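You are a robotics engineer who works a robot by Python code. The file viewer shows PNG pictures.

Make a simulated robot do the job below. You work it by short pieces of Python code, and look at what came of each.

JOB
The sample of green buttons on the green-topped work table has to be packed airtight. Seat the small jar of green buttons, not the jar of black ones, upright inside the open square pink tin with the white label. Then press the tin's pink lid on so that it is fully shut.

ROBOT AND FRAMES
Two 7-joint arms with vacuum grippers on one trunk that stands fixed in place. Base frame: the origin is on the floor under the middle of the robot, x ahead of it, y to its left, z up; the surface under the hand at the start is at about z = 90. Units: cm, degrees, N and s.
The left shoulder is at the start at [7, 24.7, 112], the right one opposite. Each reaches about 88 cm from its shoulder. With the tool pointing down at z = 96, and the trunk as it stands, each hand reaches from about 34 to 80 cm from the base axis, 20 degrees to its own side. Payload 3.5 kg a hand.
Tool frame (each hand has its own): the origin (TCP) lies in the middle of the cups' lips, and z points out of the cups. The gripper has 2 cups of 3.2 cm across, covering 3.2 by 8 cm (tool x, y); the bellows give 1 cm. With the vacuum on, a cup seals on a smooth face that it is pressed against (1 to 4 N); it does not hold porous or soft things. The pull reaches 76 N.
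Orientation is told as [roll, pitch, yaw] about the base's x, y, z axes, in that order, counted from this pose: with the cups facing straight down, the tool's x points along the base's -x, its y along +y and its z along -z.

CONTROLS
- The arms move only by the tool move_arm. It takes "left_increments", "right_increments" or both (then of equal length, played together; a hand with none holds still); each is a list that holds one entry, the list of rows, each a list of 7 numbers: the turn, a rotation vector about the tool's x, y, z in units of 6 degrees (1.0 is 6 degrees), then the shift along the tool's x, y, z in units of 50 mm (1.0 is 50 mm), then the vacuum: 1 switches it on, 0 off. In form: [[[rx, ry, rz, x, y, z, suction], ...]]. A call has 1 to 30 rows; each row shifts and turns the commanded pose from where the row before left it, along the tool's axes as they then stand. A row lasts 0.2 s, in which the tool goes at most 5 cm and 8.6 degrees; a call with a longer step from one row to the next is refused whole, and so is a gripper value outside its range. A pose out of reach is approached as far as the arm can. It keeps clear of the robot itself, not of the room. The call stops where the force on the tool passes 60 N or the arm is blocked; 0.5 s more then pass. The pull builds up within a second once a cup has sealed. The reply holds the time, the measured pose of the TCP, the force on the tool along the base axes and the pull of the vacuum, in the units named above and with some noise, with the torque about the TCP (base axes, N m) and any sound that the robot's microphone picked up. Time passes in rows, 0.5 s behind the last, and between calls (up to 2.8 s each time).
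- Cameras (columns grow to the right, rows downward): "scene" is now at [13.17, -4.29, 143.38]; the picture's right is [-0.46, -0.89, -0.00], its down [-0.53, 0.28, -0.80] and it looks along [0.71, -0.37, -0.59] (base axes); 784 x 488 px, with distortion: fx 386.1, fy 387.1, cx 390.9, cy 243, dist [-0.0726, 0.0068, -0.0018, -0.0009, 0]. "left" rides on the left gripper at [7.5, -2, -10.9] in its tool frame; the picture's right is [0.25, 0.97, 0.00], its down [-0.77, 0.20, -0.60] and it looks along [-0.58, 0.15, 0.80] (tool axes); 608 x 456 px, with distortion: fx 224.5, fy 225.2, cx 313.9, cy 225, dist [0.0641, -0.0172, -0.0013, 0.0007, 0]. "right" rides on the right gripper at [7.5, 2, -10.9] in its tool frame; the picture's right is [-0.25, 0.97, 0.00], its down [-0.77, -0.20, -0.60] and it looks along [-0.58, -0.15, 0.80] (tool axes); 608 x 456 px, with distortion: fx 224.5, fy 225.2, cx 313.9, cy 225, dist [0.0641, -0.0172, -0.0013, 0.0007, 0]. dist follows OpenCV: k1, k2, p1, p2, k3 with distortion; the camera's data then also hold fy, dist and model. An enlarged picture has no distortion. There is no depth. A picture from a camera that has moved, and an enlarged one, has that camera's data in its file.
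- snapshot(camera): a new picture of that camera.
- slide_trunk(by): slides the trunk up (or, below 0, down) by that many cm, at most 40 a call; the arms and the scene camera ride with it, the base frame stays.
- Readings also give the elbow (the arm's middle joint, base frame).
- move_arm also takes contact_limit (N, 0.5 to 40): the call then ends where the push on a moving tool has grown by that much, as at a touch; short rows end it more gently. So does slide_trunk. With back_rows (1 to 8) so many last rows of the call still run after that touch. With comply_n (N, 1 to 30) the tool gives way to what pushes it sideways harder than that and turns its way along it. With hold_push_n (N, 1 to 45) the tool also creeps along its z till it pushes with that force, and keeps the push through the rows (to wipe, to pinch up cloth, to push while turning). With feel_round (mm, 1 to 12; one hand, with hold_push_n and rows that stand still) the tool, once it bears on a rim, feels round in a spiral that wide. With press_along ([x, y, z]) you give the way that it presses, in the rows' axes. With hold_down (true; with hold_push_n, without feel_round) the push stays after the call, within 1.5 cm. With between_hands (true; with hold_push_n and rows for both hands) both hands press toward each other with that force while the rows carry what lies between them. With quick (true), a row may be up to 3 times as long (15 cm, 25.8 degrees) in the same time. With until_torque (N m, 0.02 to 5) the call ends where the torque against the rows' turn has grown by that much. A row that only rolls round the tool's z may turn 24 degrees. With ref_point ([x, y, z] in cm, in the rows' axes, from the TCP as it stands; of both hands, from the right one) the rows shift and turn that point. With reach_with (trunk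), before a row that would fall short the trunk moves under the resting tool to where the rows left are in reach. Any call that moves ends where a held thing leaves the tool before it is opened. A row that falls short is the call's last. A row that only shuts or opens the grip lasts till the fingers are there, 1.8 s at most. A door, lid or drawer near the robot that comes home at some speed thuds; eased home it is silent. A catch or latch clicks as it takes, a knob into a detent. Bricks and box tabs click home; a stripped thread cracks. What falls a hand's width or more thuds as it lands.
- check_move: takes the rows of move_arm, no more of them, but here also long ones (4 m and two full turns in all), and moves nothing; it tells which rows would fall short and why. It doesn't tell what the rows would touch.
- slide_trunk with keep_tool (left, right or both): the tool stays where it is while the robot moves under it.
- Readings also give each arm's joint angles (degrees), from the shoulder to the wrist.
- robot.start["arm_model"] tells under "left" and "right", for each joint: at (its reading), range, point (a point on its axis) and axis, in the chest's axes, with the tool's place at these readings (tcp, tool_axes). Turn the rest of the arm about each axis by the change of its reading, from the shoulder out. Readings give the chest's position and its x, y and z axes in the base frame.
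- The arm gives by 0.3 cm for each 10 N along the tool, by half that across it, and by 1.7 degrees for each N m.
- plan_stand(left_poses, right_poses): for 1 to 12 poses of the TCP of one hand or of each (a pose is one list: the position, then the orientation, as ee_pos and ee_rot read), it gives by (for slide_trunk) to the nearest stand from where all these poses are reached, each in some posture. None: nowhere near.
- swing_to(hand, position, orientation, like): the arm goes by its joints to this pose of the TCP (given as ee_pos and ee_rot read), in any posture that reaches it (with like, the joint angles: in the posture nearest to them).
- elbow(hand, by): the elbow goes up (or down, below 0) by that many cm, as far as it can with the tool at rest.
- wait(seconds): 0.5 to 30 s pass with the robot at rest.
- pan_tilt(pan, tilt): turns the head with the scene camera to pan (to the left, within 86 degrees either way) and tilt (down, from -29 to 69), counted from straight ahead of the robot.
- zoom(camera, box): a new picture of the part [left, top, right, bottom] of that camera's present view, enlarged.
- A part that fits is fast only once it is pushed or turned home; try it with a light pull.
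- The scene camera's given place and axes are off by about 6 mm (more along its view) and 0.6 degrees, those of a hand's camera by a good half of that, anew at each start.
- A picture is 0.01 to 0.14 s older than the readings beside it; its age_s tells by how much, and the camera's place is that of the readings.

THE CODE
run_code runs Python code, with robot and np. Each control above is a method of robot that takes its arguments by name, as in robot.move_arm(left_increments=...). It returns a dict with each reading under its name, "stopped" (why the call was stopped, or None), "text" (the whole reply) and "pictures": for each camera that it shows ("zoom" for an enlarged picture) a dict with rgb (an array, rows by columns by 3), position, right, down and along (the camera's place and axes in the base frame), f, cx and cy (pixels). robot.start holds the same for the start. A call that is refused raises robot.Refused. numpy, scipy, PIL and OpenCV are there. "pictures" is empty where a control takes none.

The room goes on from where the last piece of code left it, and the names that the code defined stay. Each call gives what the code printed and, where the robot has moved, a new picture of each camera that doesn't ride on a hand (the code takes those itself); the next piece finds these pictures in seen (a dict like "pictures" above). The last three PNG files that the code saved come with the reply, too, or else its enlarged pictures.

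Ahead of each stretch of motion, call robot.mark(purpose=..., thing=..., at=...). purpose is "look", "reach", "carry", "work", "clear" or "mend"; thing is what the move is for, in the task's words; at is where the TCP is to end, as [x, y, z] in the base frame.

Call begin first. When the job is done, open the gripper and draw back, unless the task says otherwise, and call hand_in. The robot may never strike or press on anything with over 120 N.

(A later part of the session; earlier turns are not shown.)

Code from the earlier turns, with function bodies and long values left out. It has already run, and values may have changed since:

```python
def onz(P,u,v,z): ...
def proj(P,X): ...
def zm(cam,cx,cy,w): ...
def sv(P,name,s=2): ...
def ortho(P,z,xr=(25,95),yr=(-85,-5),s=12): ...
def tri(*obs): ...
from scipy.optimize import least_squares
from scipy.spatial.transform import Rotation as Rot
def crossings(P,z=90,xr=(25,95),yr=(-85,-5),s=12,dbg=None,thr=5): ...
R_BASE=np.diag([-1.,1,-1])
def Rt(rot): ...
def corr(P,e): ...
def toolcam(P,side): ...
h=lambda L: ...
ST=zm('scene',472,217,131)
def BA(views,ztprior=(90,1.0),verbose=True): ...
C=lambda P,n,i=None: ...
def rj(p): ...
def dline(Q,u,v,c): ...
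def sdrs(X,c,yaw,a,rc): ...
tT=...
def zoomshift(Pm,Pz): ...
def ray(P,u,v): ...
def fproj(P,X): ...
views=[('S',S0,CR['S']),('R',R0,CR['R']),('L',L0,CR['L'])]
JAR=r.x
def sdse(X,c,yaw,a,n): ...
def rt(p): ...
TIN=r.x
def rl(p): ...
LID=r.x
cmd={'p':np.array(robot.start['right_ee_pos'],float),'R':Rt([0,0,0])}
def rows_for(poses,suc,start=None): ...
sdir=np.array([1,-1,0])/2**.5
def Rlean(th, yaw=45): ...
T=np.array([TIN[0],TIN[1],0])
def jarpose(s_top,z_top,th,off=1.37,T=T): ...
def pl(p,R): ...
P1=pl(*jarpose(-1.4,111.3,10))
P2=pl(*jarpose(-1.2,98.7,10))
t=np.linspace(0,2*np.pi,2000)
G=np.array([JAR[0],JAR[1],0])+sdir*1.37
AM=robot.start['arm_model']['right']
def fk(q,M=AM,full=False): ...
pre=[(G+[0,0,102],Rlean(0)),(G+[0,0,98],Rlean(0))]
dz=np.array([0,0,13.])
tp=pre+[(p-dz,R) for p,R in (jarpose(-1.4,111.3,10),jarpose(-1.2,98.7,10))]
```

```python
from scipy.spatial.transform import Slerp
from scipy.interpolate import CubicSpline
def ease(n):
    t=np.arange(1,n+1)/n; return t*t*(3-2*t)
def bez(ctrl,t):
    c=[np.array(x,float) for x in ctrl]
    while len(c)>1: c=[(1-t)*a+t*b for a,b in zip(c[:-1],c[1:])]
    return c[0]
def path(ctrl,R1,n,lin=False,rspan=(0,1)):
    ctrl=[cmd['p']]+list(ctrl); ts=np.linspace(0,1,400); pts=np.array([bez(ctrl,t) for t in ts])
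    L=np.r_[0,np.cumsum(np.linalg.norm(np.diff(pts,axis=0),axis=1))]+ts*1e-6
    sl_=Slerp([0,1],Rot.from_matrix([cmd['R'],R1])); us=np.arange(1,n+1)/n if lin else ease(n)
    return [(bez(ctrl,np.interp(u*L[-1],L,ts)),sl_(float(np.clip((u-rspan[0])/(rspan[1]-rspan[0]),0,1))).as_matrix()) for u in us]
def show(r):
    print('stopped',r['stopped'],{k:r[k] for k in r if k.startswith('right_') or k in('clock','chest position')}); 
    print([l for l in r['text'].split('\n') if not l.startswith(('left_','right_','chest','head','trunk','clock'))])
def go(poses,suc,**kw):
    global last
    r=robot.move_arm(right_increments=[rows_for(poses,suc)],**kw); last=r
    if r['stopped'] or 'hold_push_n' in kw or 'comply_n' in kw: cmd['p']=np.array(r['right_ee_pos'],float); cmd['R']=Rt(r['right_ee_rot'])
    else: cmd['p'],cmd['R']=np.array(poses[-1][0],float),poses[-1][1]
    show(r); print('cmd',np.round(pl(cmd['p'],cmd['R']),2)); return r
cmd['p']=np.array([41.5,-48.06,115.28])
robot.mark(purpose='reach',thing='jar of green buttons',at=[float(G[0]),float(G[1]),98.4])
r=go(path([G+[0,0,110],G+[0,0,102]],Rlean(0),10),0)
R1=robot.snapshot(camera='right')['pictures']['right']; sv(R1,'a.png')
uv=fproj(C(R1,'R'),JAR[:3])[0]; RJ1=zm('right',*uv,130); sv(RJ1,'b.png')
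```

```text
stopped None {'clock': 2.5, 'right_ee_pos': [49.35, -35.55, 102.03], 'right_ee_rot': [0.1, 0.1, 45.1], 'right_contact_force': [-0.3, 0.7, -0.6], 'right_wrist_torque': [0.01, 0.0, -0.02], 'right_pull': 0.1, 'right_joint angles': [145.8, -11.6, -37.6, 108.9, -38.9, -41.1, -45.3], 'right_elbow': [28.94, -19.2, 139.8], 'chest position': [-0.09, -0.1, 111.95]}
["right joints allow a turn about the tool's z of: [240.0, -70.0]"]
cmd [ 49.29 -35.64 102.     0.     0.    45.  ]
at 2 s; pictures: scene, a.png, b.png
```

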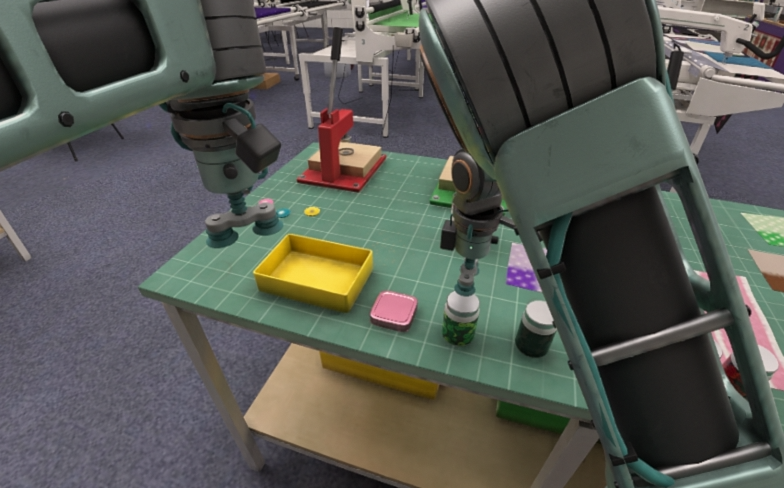

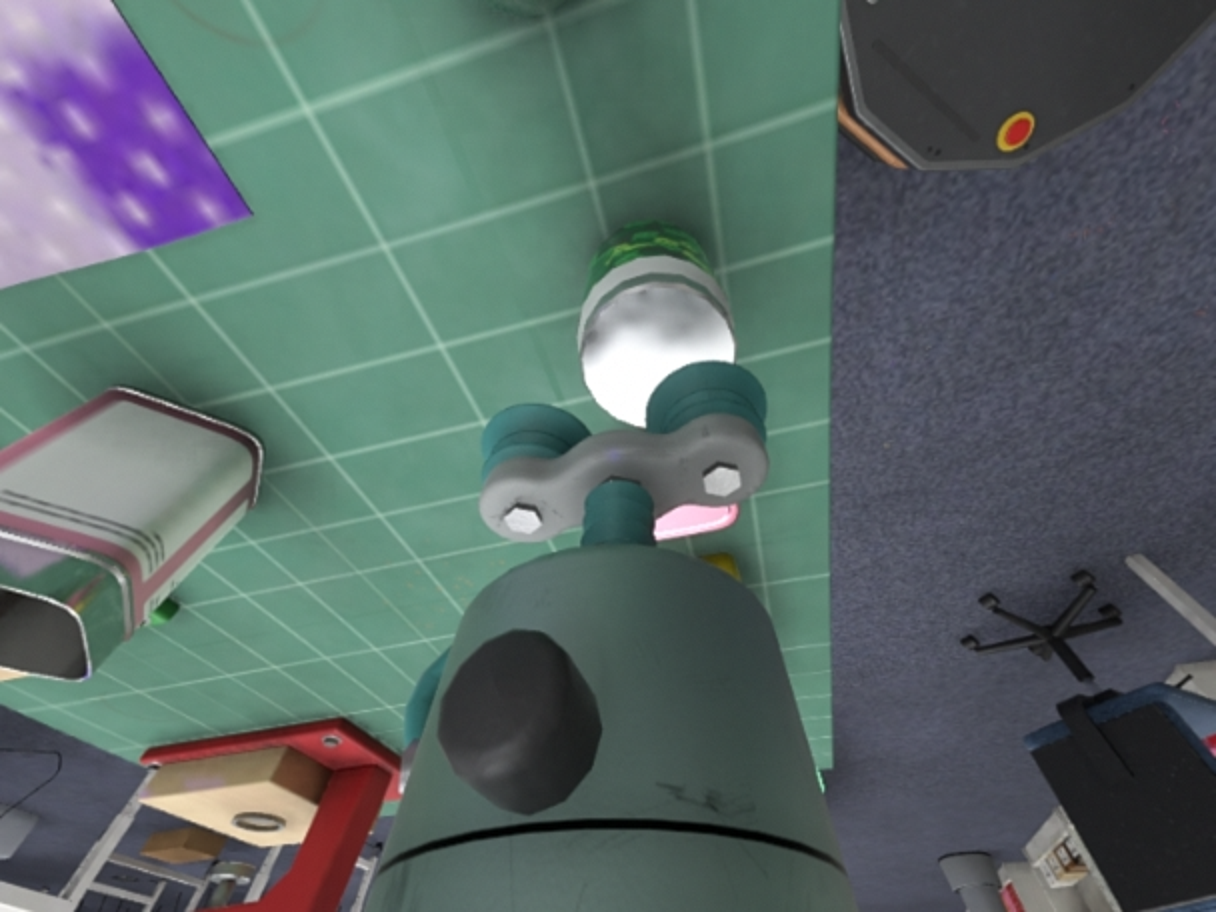

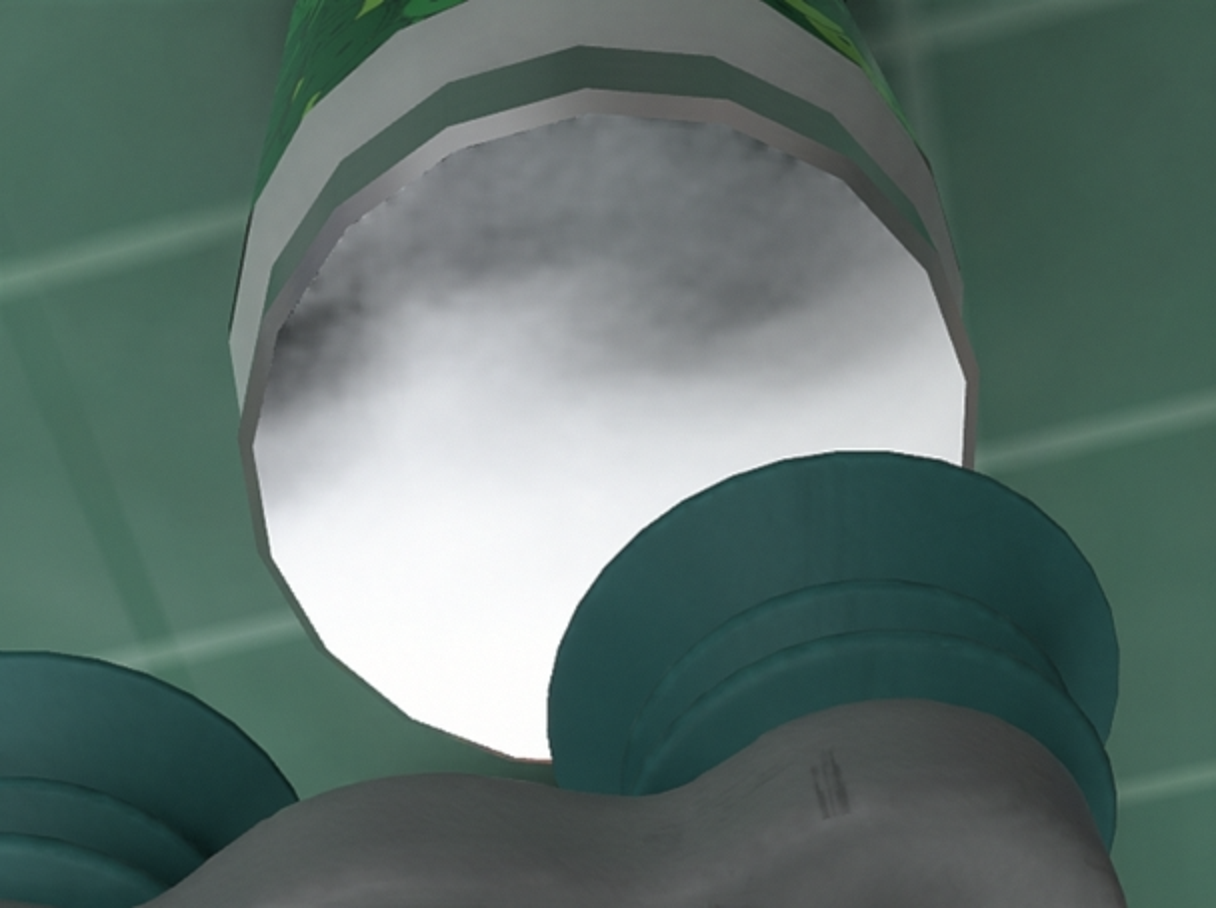

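```python
views.append(('R',R1,crossings(R1,dbg='a.png')))
E,zt,dv,GX=BA(views)
r=least_squares(rj,JAR); print('jar',r.x.round(2),r.fun.std()); JAR=r.x
r=least_squares(rt,TIN); print('tin',r.x.round(2),r.fun.std()); TIN=r.x
r=least_squares(rl,LID); print('lid',r.x.round(2),r.fun.std()); LID=r.x
j1=h([(517,759),(412,718),(327,650),(271,556),(252,445),(277,332),(346,231),(454,153),(586,114),(724,123),(843,178),(926,268),(966,380)])
TC=lambda P: corr(toolcam(P,'right'),E['R'])
r=least_squares(lambda p:[np.linalg.norm(onz(TC(RJ1),u,v,p[2])[:2]-p[:2])-JAR[3] for u,v in j1],[0,1.4,3.5]);print('tool',r.x,r.fun.std())
r=least_squares(lambda p:[np.linalg.norm(onz(TC(RJ1),u,v,102-JAR[2])[:2]-p[:2])-p[2] for u,v in j1],[0,1.4,2.5]);print('tool',r.x,r.fun.std())
r=least_squares(lambda p:[np.linalg.norm(onz(C(RJ1,'R',3),u,v,p[2])[:2]-p[:2])-JAR[3] for u,v in j1],JAR[:3]);print('base',r.x,r.fun.std())
print(R1['position']-Rlean(0)@[7.5,2,-10.85], fk(last['right_joint angles'])[0]+[0,0,112])
```

```text
43 pts rms 0.33 {'S': array([-0.25, -0.73, -0.31, -0.59, -0.53, -0.16]), 'R': array([-0.14,  0.2 ,  0.37,  0.14,  0.17,  0.54]), 'L': array([-0.54,  0.48,  0.04, -0.02,  0.13,  0.25])} zt 90.09 0.2 cup [-0.22  1.65 -2.89] [[-0.   -0.01 -0.01 -0.01 -0.01 -0.  ]
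 [-0.02  0.    0.    0.    0.02 -0.01]
 [-0.02  0.01  0.   -0.01  0.01  0.03]
 [ 0.03  0.01 -0.    0.02 -0.05 -0.01]]
jar [ 48.39 -34.66  98.51   2.6 ] 0.018045152309408324
tin [ 71.   -53.23  -0.09   3.64   5.82 101.31] 0.03314669828684366
lid [ 58.02 -26.84  44.85   3.06   6.06  91.76] 0.03659471881051398
tool [-0.0390275   1.31095291  3.47229457] 0.006146967974891849
tool [-0.04776105  1.31007056  2.59932521] 0.0061545747607791345
base [ 48.42531183 -34.63744204  98.46707397] 0.006283874840622729
[ 49.37751442 -35.5809127  101.96      ] [ 49.26001626 -35.52179897 102.00570561]
at 2 s; pictures: a.png
```

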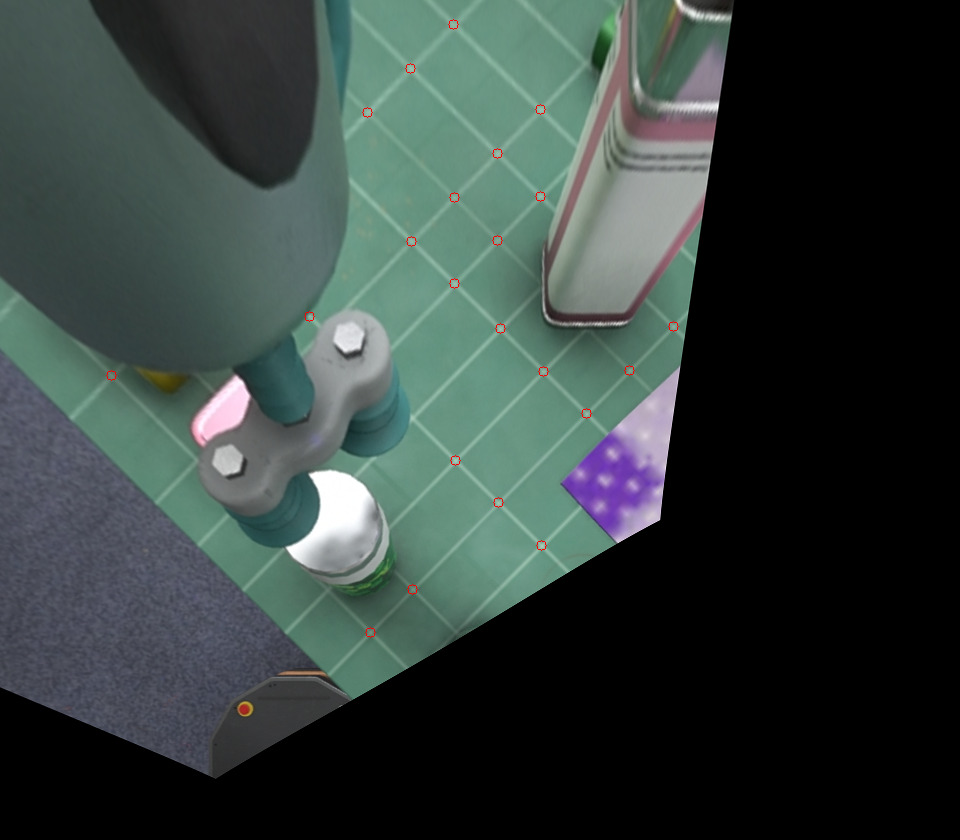

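```python
cmd['p']=np.array([49.33,-35.57,102.0])
g=cmd['p']+Rlean(0)@np.array([-0.04,-0.05,0])
ps=[(np.r_[g[:2],z],Rlean(0)) for z in (101,100,99.2,98.8,98.55,98.35,98.15,98.0,98.0,98.0,98.0)]
r=go(ps,[0,0,0,1,1,1,1,1,1,1,1],contact_limit=5)
RJ2=zm('right',325,205,170); sv(RJ2,'a.png'); sv(zm('scene',461,300,150),'b.png',1.5)
```

```text
stopped stopped in row 8 (right hand): the force on the tool changed by as much as was asked; the commanded pose now lies on the row's line, as far along as the tool got {'clock': 5.1, 'right_ee_pos': [49.27, -35.63, 98.45], 'right_ee_rot': [1.2, 0.2, 44.9], 'right_contact_force': [-0.4, -0.3, 1.0], 'right_wrist_torque': [0.36, 0.41, -0.02], 'right_pull': 37.5, 'right_joint angles': [141.8, -10.4, -36.9, 109.5, -37.9, -37.3, -46.3], 'right_elbow': [31.12, -20.03, 138.46], 'chest position': [-0.11, -0.06, 111.94]}
["right joints allow a turn about the tool's z of: [240.0, -100.0]", "stopped in row 8 (right hand): the force on the tool changed by as much as was asked; the commanded pose now lies on the row's line, as far along as the tool got"]
cmd [ 49.27 -35.63  98.45   1.2    0.2   44.9 ]
at 5 s; pictures: scene, a.png, b.png
```

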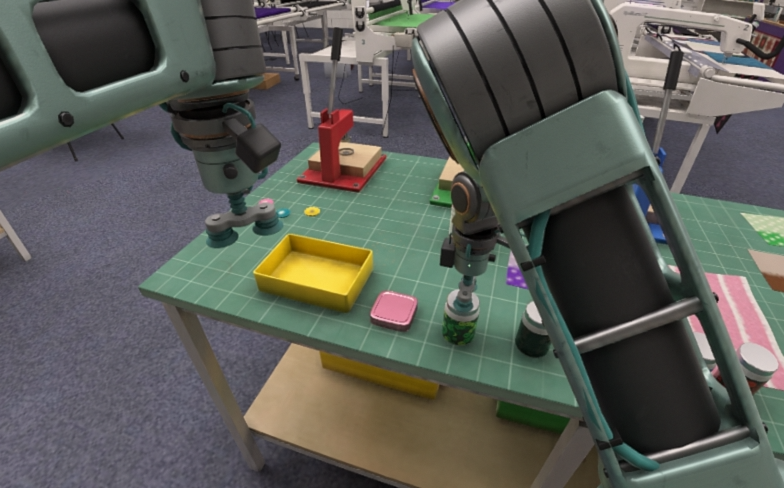

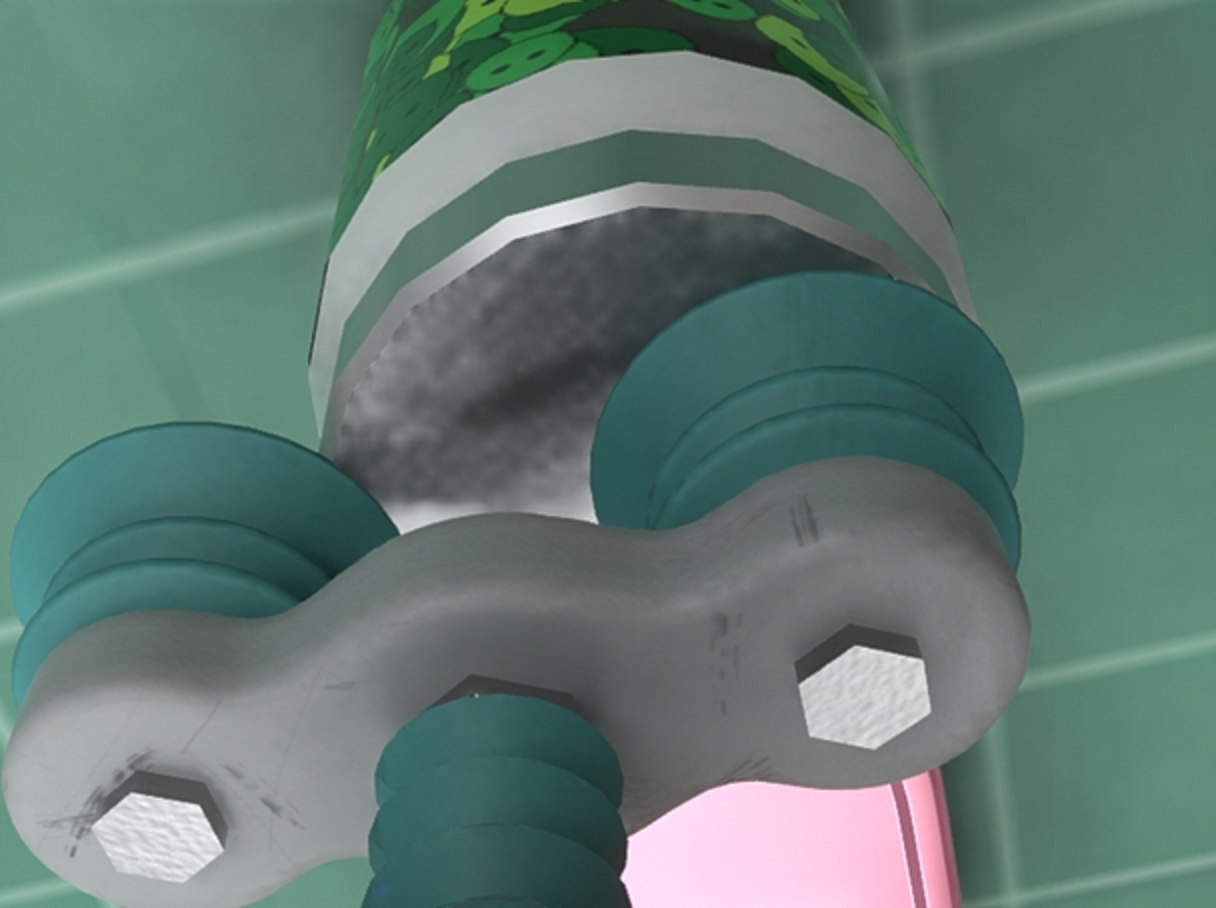

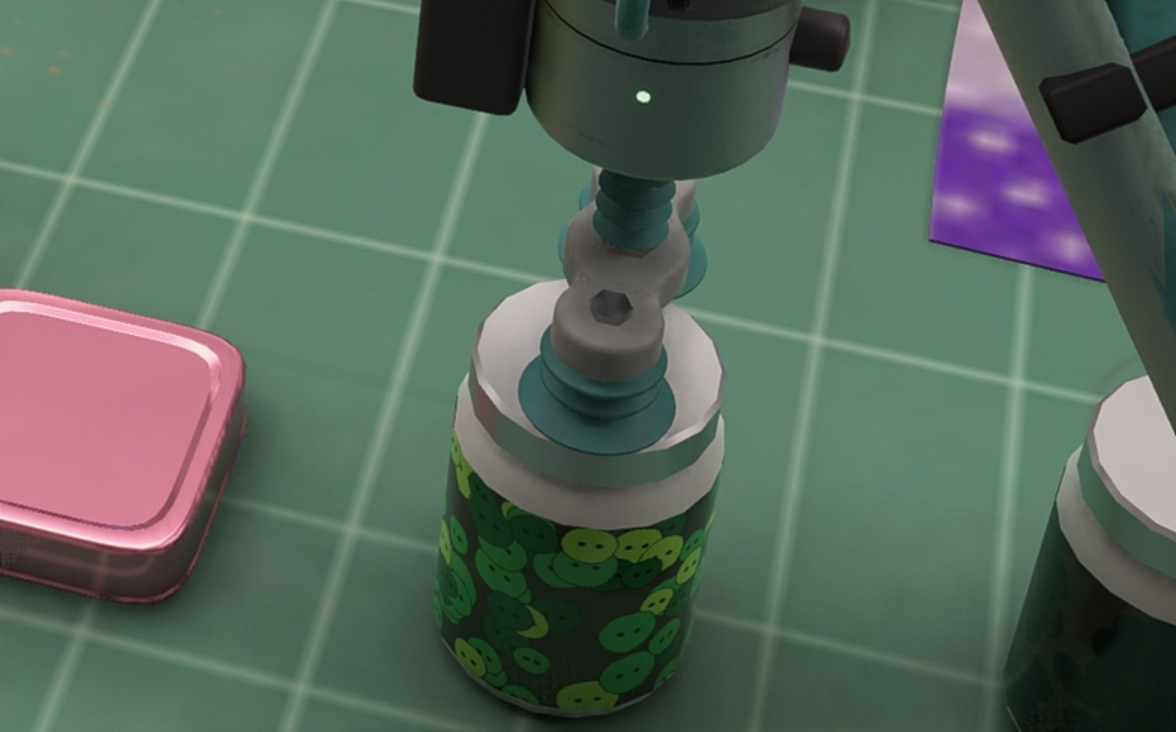

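```python
cmd['R']=Rlean(0)
T=np.array([TIN[0],TIN[1],0])
robot.mark(purpose='carry',thing='jar of green buttons',at=[float(T[0]),float(T[1]),99.2])
r=robot.slide_trunk(by=13); show(r); last=r
RJ3=zm('right',330,170,200); sv(RJ3,'a.png')
S1=robot.snapshot(camera='scene')['pictures']['scene']
sv(zm('scene',461,300,150),'b.png',1.5)
print(RJ3['position'],S1['position'])
```

```text
stopped None {'clock': 7.2, 'right_ee_pos': [49.31, -35.72, 111.42], 'right_ee_rot': [0.0, 0.3, 44.9], 'right_contact_force': [-0.6, 0.2, -1.6], 'right_wrist_torque': [0.37, 0.4, -0.02], 'right_pull': 37.7, 'right_joint angles': [142.2, -11.0, -36.5, 110.4, -36.6, -36.0, -46.8], 'right_elbow': [30.46, -19.67, 151.4], 'chest position': [0.09, 0.03, 125.04]}
[]
[ 42.57 -39.6  122.15] [ 13.24  -4.29 156.43]
at 7 s; pictures: scene, a.png, b.png
```

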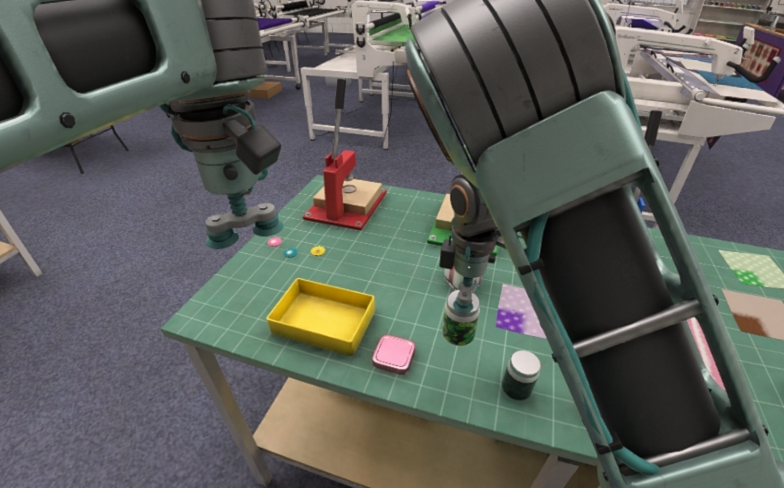

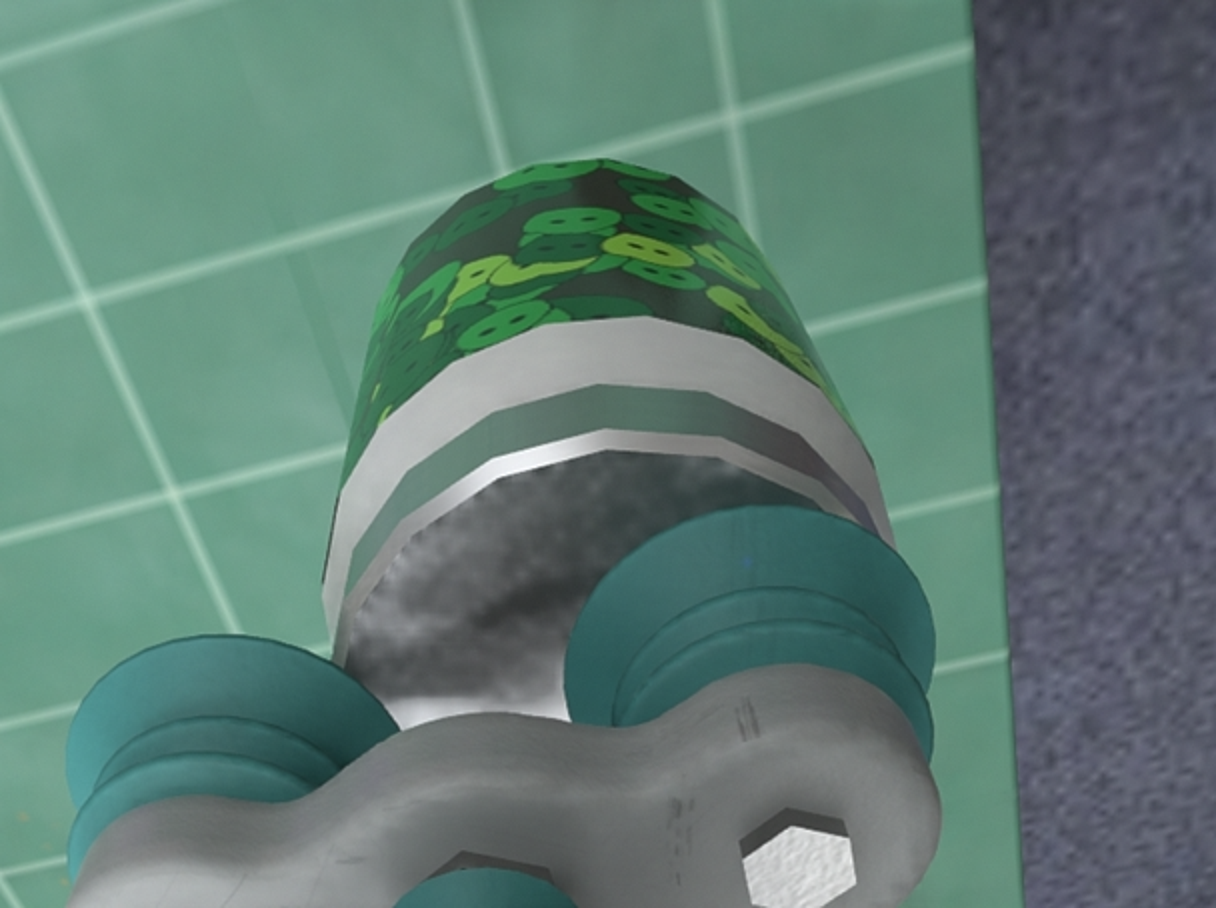

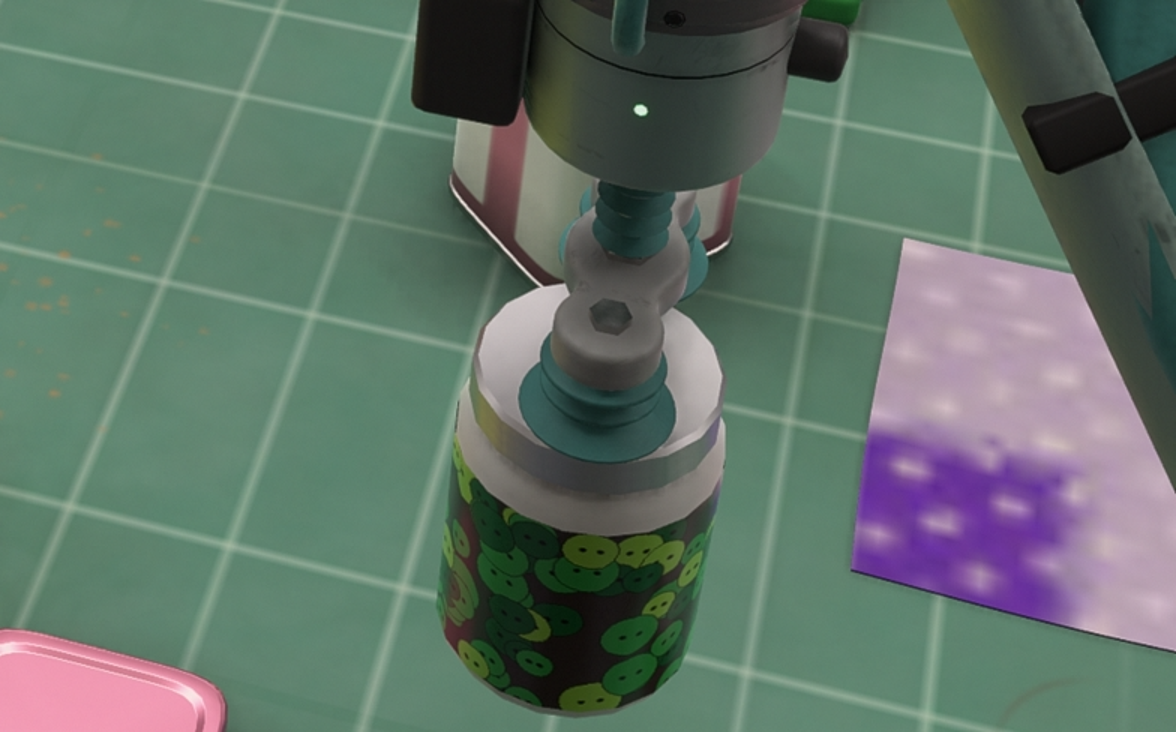

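```python
j2=h([(346,404),(412,308),(516,239),(641,205),(772,216),(885,270)])
r=least_squares(lambda p:[np.linalg.norm(onz(TC(RJ2),u,v,p[2])[:2]-p[:2])-JAR[3] for u,v in j2],[0,1.4,0]);print('tool',r.x,r.fun.std())
j3=h([(357,617),(412,536),(500,478),(607,449),(718,457),(815,503)])
r=least_squares(lambda p:[np.linalg.norm(onz(TC(RJ3),u,v,0)[:2]-p[:2])-JAR[3] for u,v in j3],[0,1.4]);print('tool',r.x,r.fun.std())
jb=h([(410,243),(458,199),(525,168),(600,158),(675,176),(737,217)])
r=least_squares(lambda p:[np.linalg.norm(onz(TC(RJ3),u,v,8.15)[:2]-p[:2])-2.92 for u,v in jb],[0,1.4]);print('bottom',r.x,r.fun.std())
cmd['p']=np.array([49.31,-35.66,111.42]); cmd['R']=Rt([0,0.15,45])
OFF=1.36
def jarbot(s_bot,z_bot,th,T_=None):
    R=Rlean(th); c=(T if T_ is None else T_)+sdir*s_bot+[0,0,z_bot]; return c-R[:,2]*8.42-R[:,1]*OFF,R
p1,Rl=jarbot(-0.1,102.6,10)
ps=path([cmd['p']*0.6+p1*0.4+[0,0,1.5],p1-sdir*3+[0,0,2],p1],Rl,13)
print(np.round([pl(*x) for x in ps],1))
print(robot.check_move(right_increments=[rows_for(ps+[jarbot(0.2,90.5,10)],1)])['text'])
```

```text
tool [-0.22802005  1.20699673  0.0261557 ] 0.004656424693723607
tool [-0.21653479  1.21873965] 0.006037841790351035
bottom [-0.19976677  1.20026376] 0.01830702756001763
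[[ 49.7 -36.  111.5  -0.2   0.1  45. ]
 [ 50.7 -36.8 111.6  -0.6   0.1  45. ]
 [ 52.2 -38.  111.8  -1.4   0.1  45. ]
 [ 54.2 -39.6 112.1  -2.3   0.1  45. ]
 [ 56.5 -41.4 112.3  -3.3   0.1  45. ]
 [ 58.9 -43.3 112.4  -4.4   0.1  45. ]
 [ 61.5 -45.3 112.5  -5.6   0.1  45. ]
 [ 63.9 -47.3 112.5  -6.7   0.   45. ]
 [ 66.2 -49.1 112.4  -7.7   0.   45. ]
 [ 68.1 -50.7 112.2  -8.6   0.   45. ]
 [ 69.6 -52.  111.8  -9.4   0.   45. ]
 [ 70.5 -52.8 111.4  -9.8   0.   45. ]
 [ 70.8 -53.1 111.1 -10.    0.   45. ]]
every row is in reach
at 7 s; pictures: scene
```

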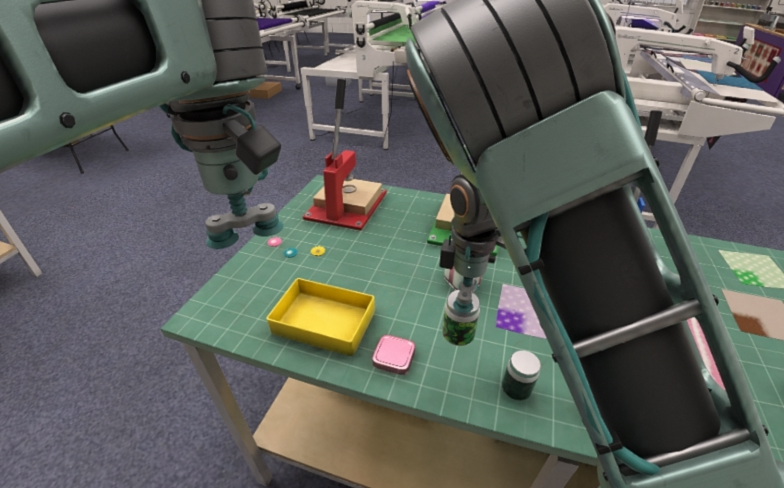

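```python
print([onz(TC(RJ2),u,v,-2.89).round(2) for u,v in h([(865,697),(157,837)])])
JT=np.array([-0.21,1.21,0])
lat=np.array([1,1,0])/2**.5
def Rl_(th,yaw=48): return Rot.from_rotvec(-np.radians(th)*lat).as_matrix()@Rt([0,0,yaw])
def jarbot(s_bot,z_bot,th,T_=None):
    R=Rl_(th); c=(T if T_ is None else T_)+sdir*s_bot+[0,0,z_bot]; return c-R@(JT+[0,0,8.42]),R
p1,Rl=jarbot(-0.1,102.7,9)
ps=path([cmd['p']*0.6+p1*0.4+[0,0,1.5],p1-sdir*3+[0,0,2],p1],Rl,13)
t_=robot.check_move(right_increments=[rows_for(ps+[jarbot(0.2,90.5,9)],1)])['text']; print(t_)
if 'every row' in t_:
    r=go(ps,1)
    R2=robot.snapshot(camera='right')['pictures']['right']; S2=robot.snapshot(camera='scene')['pictures']['scene']
    RT2=zm('right',330,150,200); sv(RT2,'a.png')
    uv=fproj(C(S2,'S'),[T[0],T[1],101])[0]; ST2=zm('scene',*uv,170); sv(ST2,'b.png')
```

```text
[array([ 0.07,  2.4 , -2.89]), array([ 0.07, -2.37, -2.89])]
every row is in reach
stopped None {'clock': 10.9, 'right_ee_pos': [70.74, -53.31, 111.23], 'right_ee_rot': [-8.7, 0.4, 47.6], 'right_contact_force': [-1.2, -0.5, -2.0], 'right_wrist_torque': [0.39, 0.42, 0.01], 'right_pull': 37.3, 'right_joint angles': [111.3, 21.2, -22.4, 32.0, -29.0, -67.3, -46.4], 'right_elbow': [38.65, -38.85, 134.37], 'chest position': [0.05, 0.02, 125.05]}
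["right joints allow a turn about the tool's z of: [280.0, -140.0]"]
cmd [ 70.75 -53.18 111.21  -8.99   0.47  47.96]
at 11 s; pictures: scene, a.png, b.png
```

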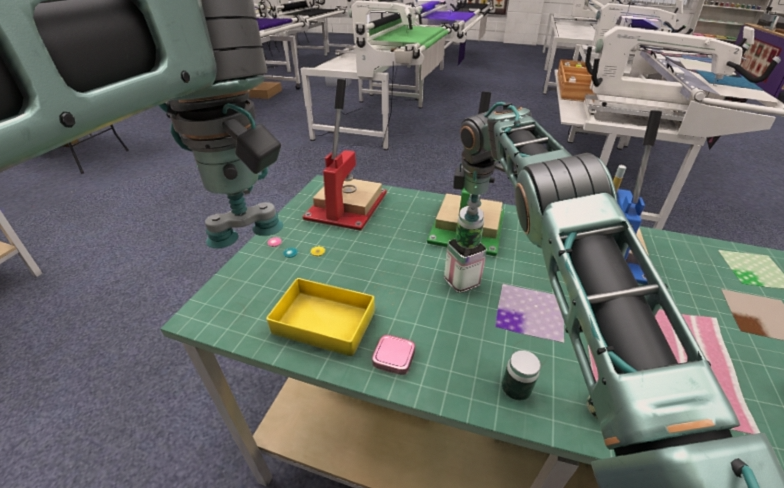

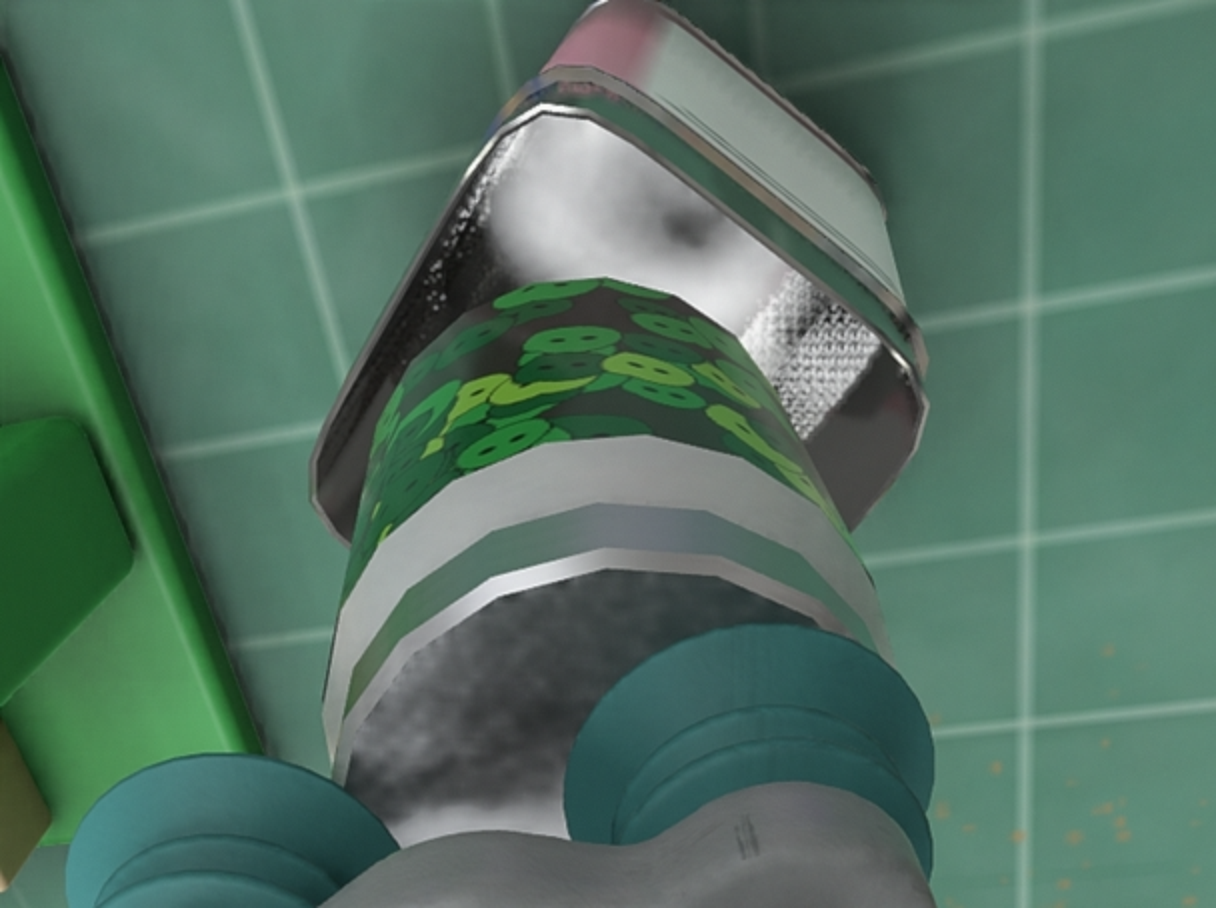

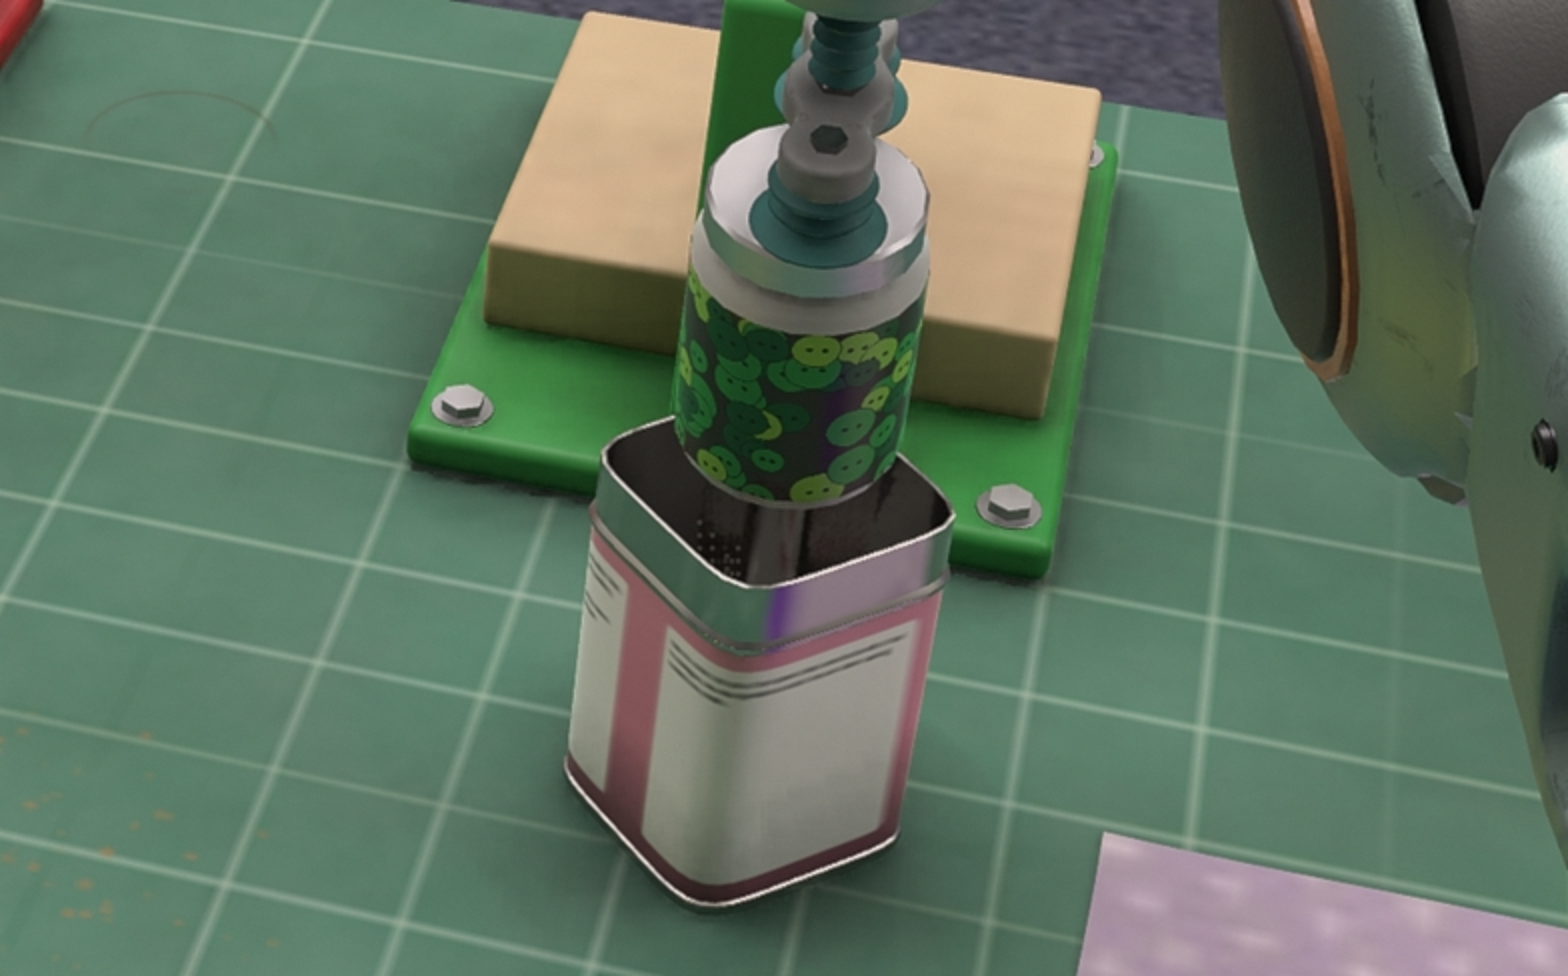

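```python
views+= [('R',R2,crossings(R2)),('S',S2,crossings(S2))]
E,zt,dv,GX=BA(views)
r=least_squares(rt,TIN); print('tin',r.x.round(2),r.fun.std()); TIN=r.x
t2=h([(348,545),(314,500),(313,460),(345,385),(405,285),(463,190),(500,137),(543,107),(587,114),(645,150),(750,230),(850,310),(905,363),(924,404),(916,447),(889,486),(853,526)])
s2=h([(670,418),(630,432),(607,450),(606,470),(625,493),(670,537),(720,578),(750,587),(790,582),(860,560),(920,539),(948,522),(949,503),(930,481),(900,454)])
f2=lambda p:np.r_[sdse([onz(C(RT2,'R',4),u,v,p[5]) for u,v in t2],p[:2],p[2],p[3],p[4]),sdse([onz(C(ST2,'S',5),u,v,p[5]) for u,v in s2],p[:2],p[2],p[3],p[4]),sdse([onz(C(ST,'S',0),u,v,p[5]) for u,v in tT],p[:2],p[2],p[3],p[4])]
r=least_squares(f2,TIN); print('tin joint',r.x.round(2),r.fun.std()); TIN=r.x
def camat(P,p,R):
    Q=TC(P); return dict(Q,position=p+R@Q['position'],right=R@Q['right'],down=R@Q['down'],along=R@Q['along'])
def fit_rim(P,pts,p,R):
    Q=camat(P,p,R)
    r=least_squares(lambda x:sdse([onz(Q,u,v,x[3]) for u,v in pts],x[:2],x[2],TIN[3],TIN[4]),[TIN[0],TIN[1],0,TIN[5]]); return r.x,r.fun.std()
def pose_from_cam(P,d=np.zeros(6)):
    Q=corr(P,d); N=toolcam(P,'right'); A=np.stack([Q['right'],Q['down'],Q['along']],1); B=np.stack([N['right'],N['down'],N['along']],1)
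    R=Rot.from_matrix(A@B.T).as_matrix(); return Q['position']-R@N['position'],R
print('cam pose',np.round(pl(*pose_from_cam(RT2)),2),np.round(pl(*pose_from_cam(RT2,dv[4])),2))
print(fit_rim(RT2,t2,*pose_from_cam(RT2,dv[4])))
print(fit_rim(RT2,t2,cmd['p'],cmd['R']))
sv(zm('right',340,120,104),'a.png')
```

```text
50 pts rms 1.31 {'S': array([-0.28, -0.69, -0.34, -0.63, -0.56, -0.12]), 'R': array([-0.16,  0.2 ,  0.33,  0.14,  0.15,  0.55]), 'L': array([-0.5 ,  0.46,  0.04, -0.02,  0.13,  0.27])} zt 90.11 0.19 cup [-0.2   1.65 -2.87] [[-0.   -0.01 -0.01  0.   -0.    0.  ]
 [-0.02  0.   -0.01  0.02  0.02 -0.02]
 [-0.02  0.01  0.   -0.02  0.01  0.03]
 [ 0.03  0.02  0.01  0.03 -0.06 -0.02]
 [-0.01 -0.01  0.   -0.01  0.    0.01]
 [-0.    0.    0.   -0.01 -0.01 -0.  ]]
tin [ 70.95 -53.2   -0.04   3.64   5.81 101.33] 0.032902345756061845
tin joint [ 70.84 -53.08  -0.14   3.65   5.46 101.41] 0.03978372525524222
cam pose [ 70.81 -53.27 111.24  -8.73   0.4   47.68] [ 70.82 -53.27 111.24  -8.74   0.39  47.68]
(array([ 70.85004528, -53.08329341,  -0.66579594, 101.38799511]), np.float64(0.023493191044776977))
(array([ 70.79587595, -53.03563892,  -0.31232679, 101.36277631]), np.float64(0.02334625400314949))
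at 11 s; pictures: a.png
```

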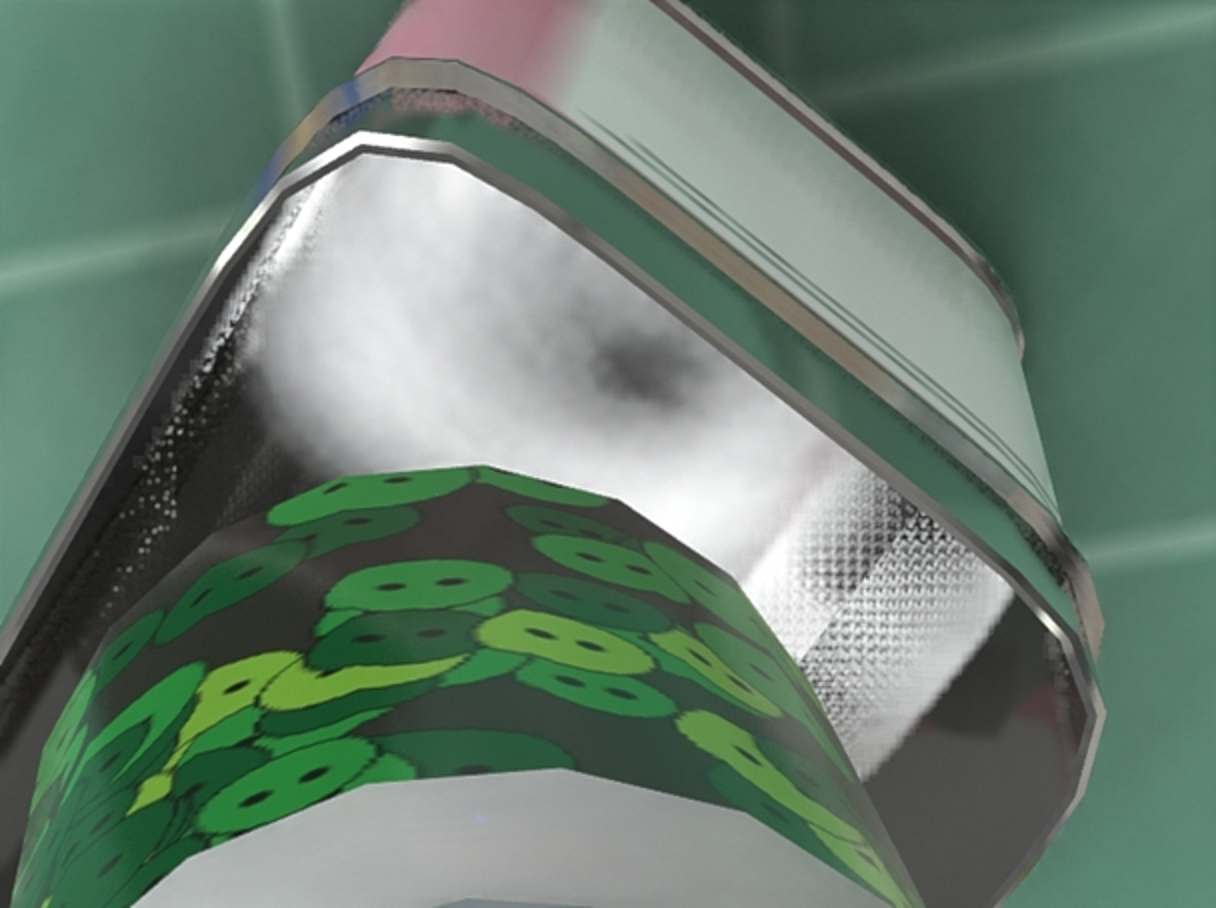

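```python
T=np.array([70.85,-53.08,0])
cmd['p']=np.array([70.8,-53.28,111.24]); cmd['R']=Rt([-8.73,0.4,47.68])
def jarbot(s_bot,z_bot,th,T_=None):
    R=Rl_(th,49.2); c=(T if T_ is None else T_)+sdir*s_bot+[0,0,z_bot]; return c-R@(JT+[0,0,8.42]),R
p1,Rl=jarbot(0.17,93.2,8)
r=go(path([p1],Rl,8),1)
RT3=zm('right',320,195,220); sv(RT3,'a.png')
uv=fproj(C(S2,'S'),[T[0],T[1],99])[0]; ST3=zm('scene',*uv,135); sv(ST3,'b.png')
print('cam pose',np.round(pl(*pose_from_cam(RT3)),2))
```

```text
stopped None {'clock': 12.7, 'right_ee_pos': [70.97, -53.35, 101.83], 'right_ee_rot': [-8.5, 0.7, 49.3], 'right_contact_force': [0.2, 0.7, -1.8], 'right_wrist_torque': [0.35, 0.41, -0.04], 'right_pull': 37.3, 'right_joint angles': [101.9, 21.5, -21.5, 30.5, -27.9, -59.8, -47.9], 'right_elbow': [39.8, -38.98, 128.77], 'chest position': [0.05, 0.02, 125.05]}
["right joints allow a turn about the tool's z of: [280.0, -130.0]"]
cmd [ 70.91 -53.31 101.71  -7.98   0.58  49.16]
cam pose [ 70.88 -53.26 101.75  -8.45   0.65  49.34]
at 13 s; pictures: scene, a.png, b.png
```

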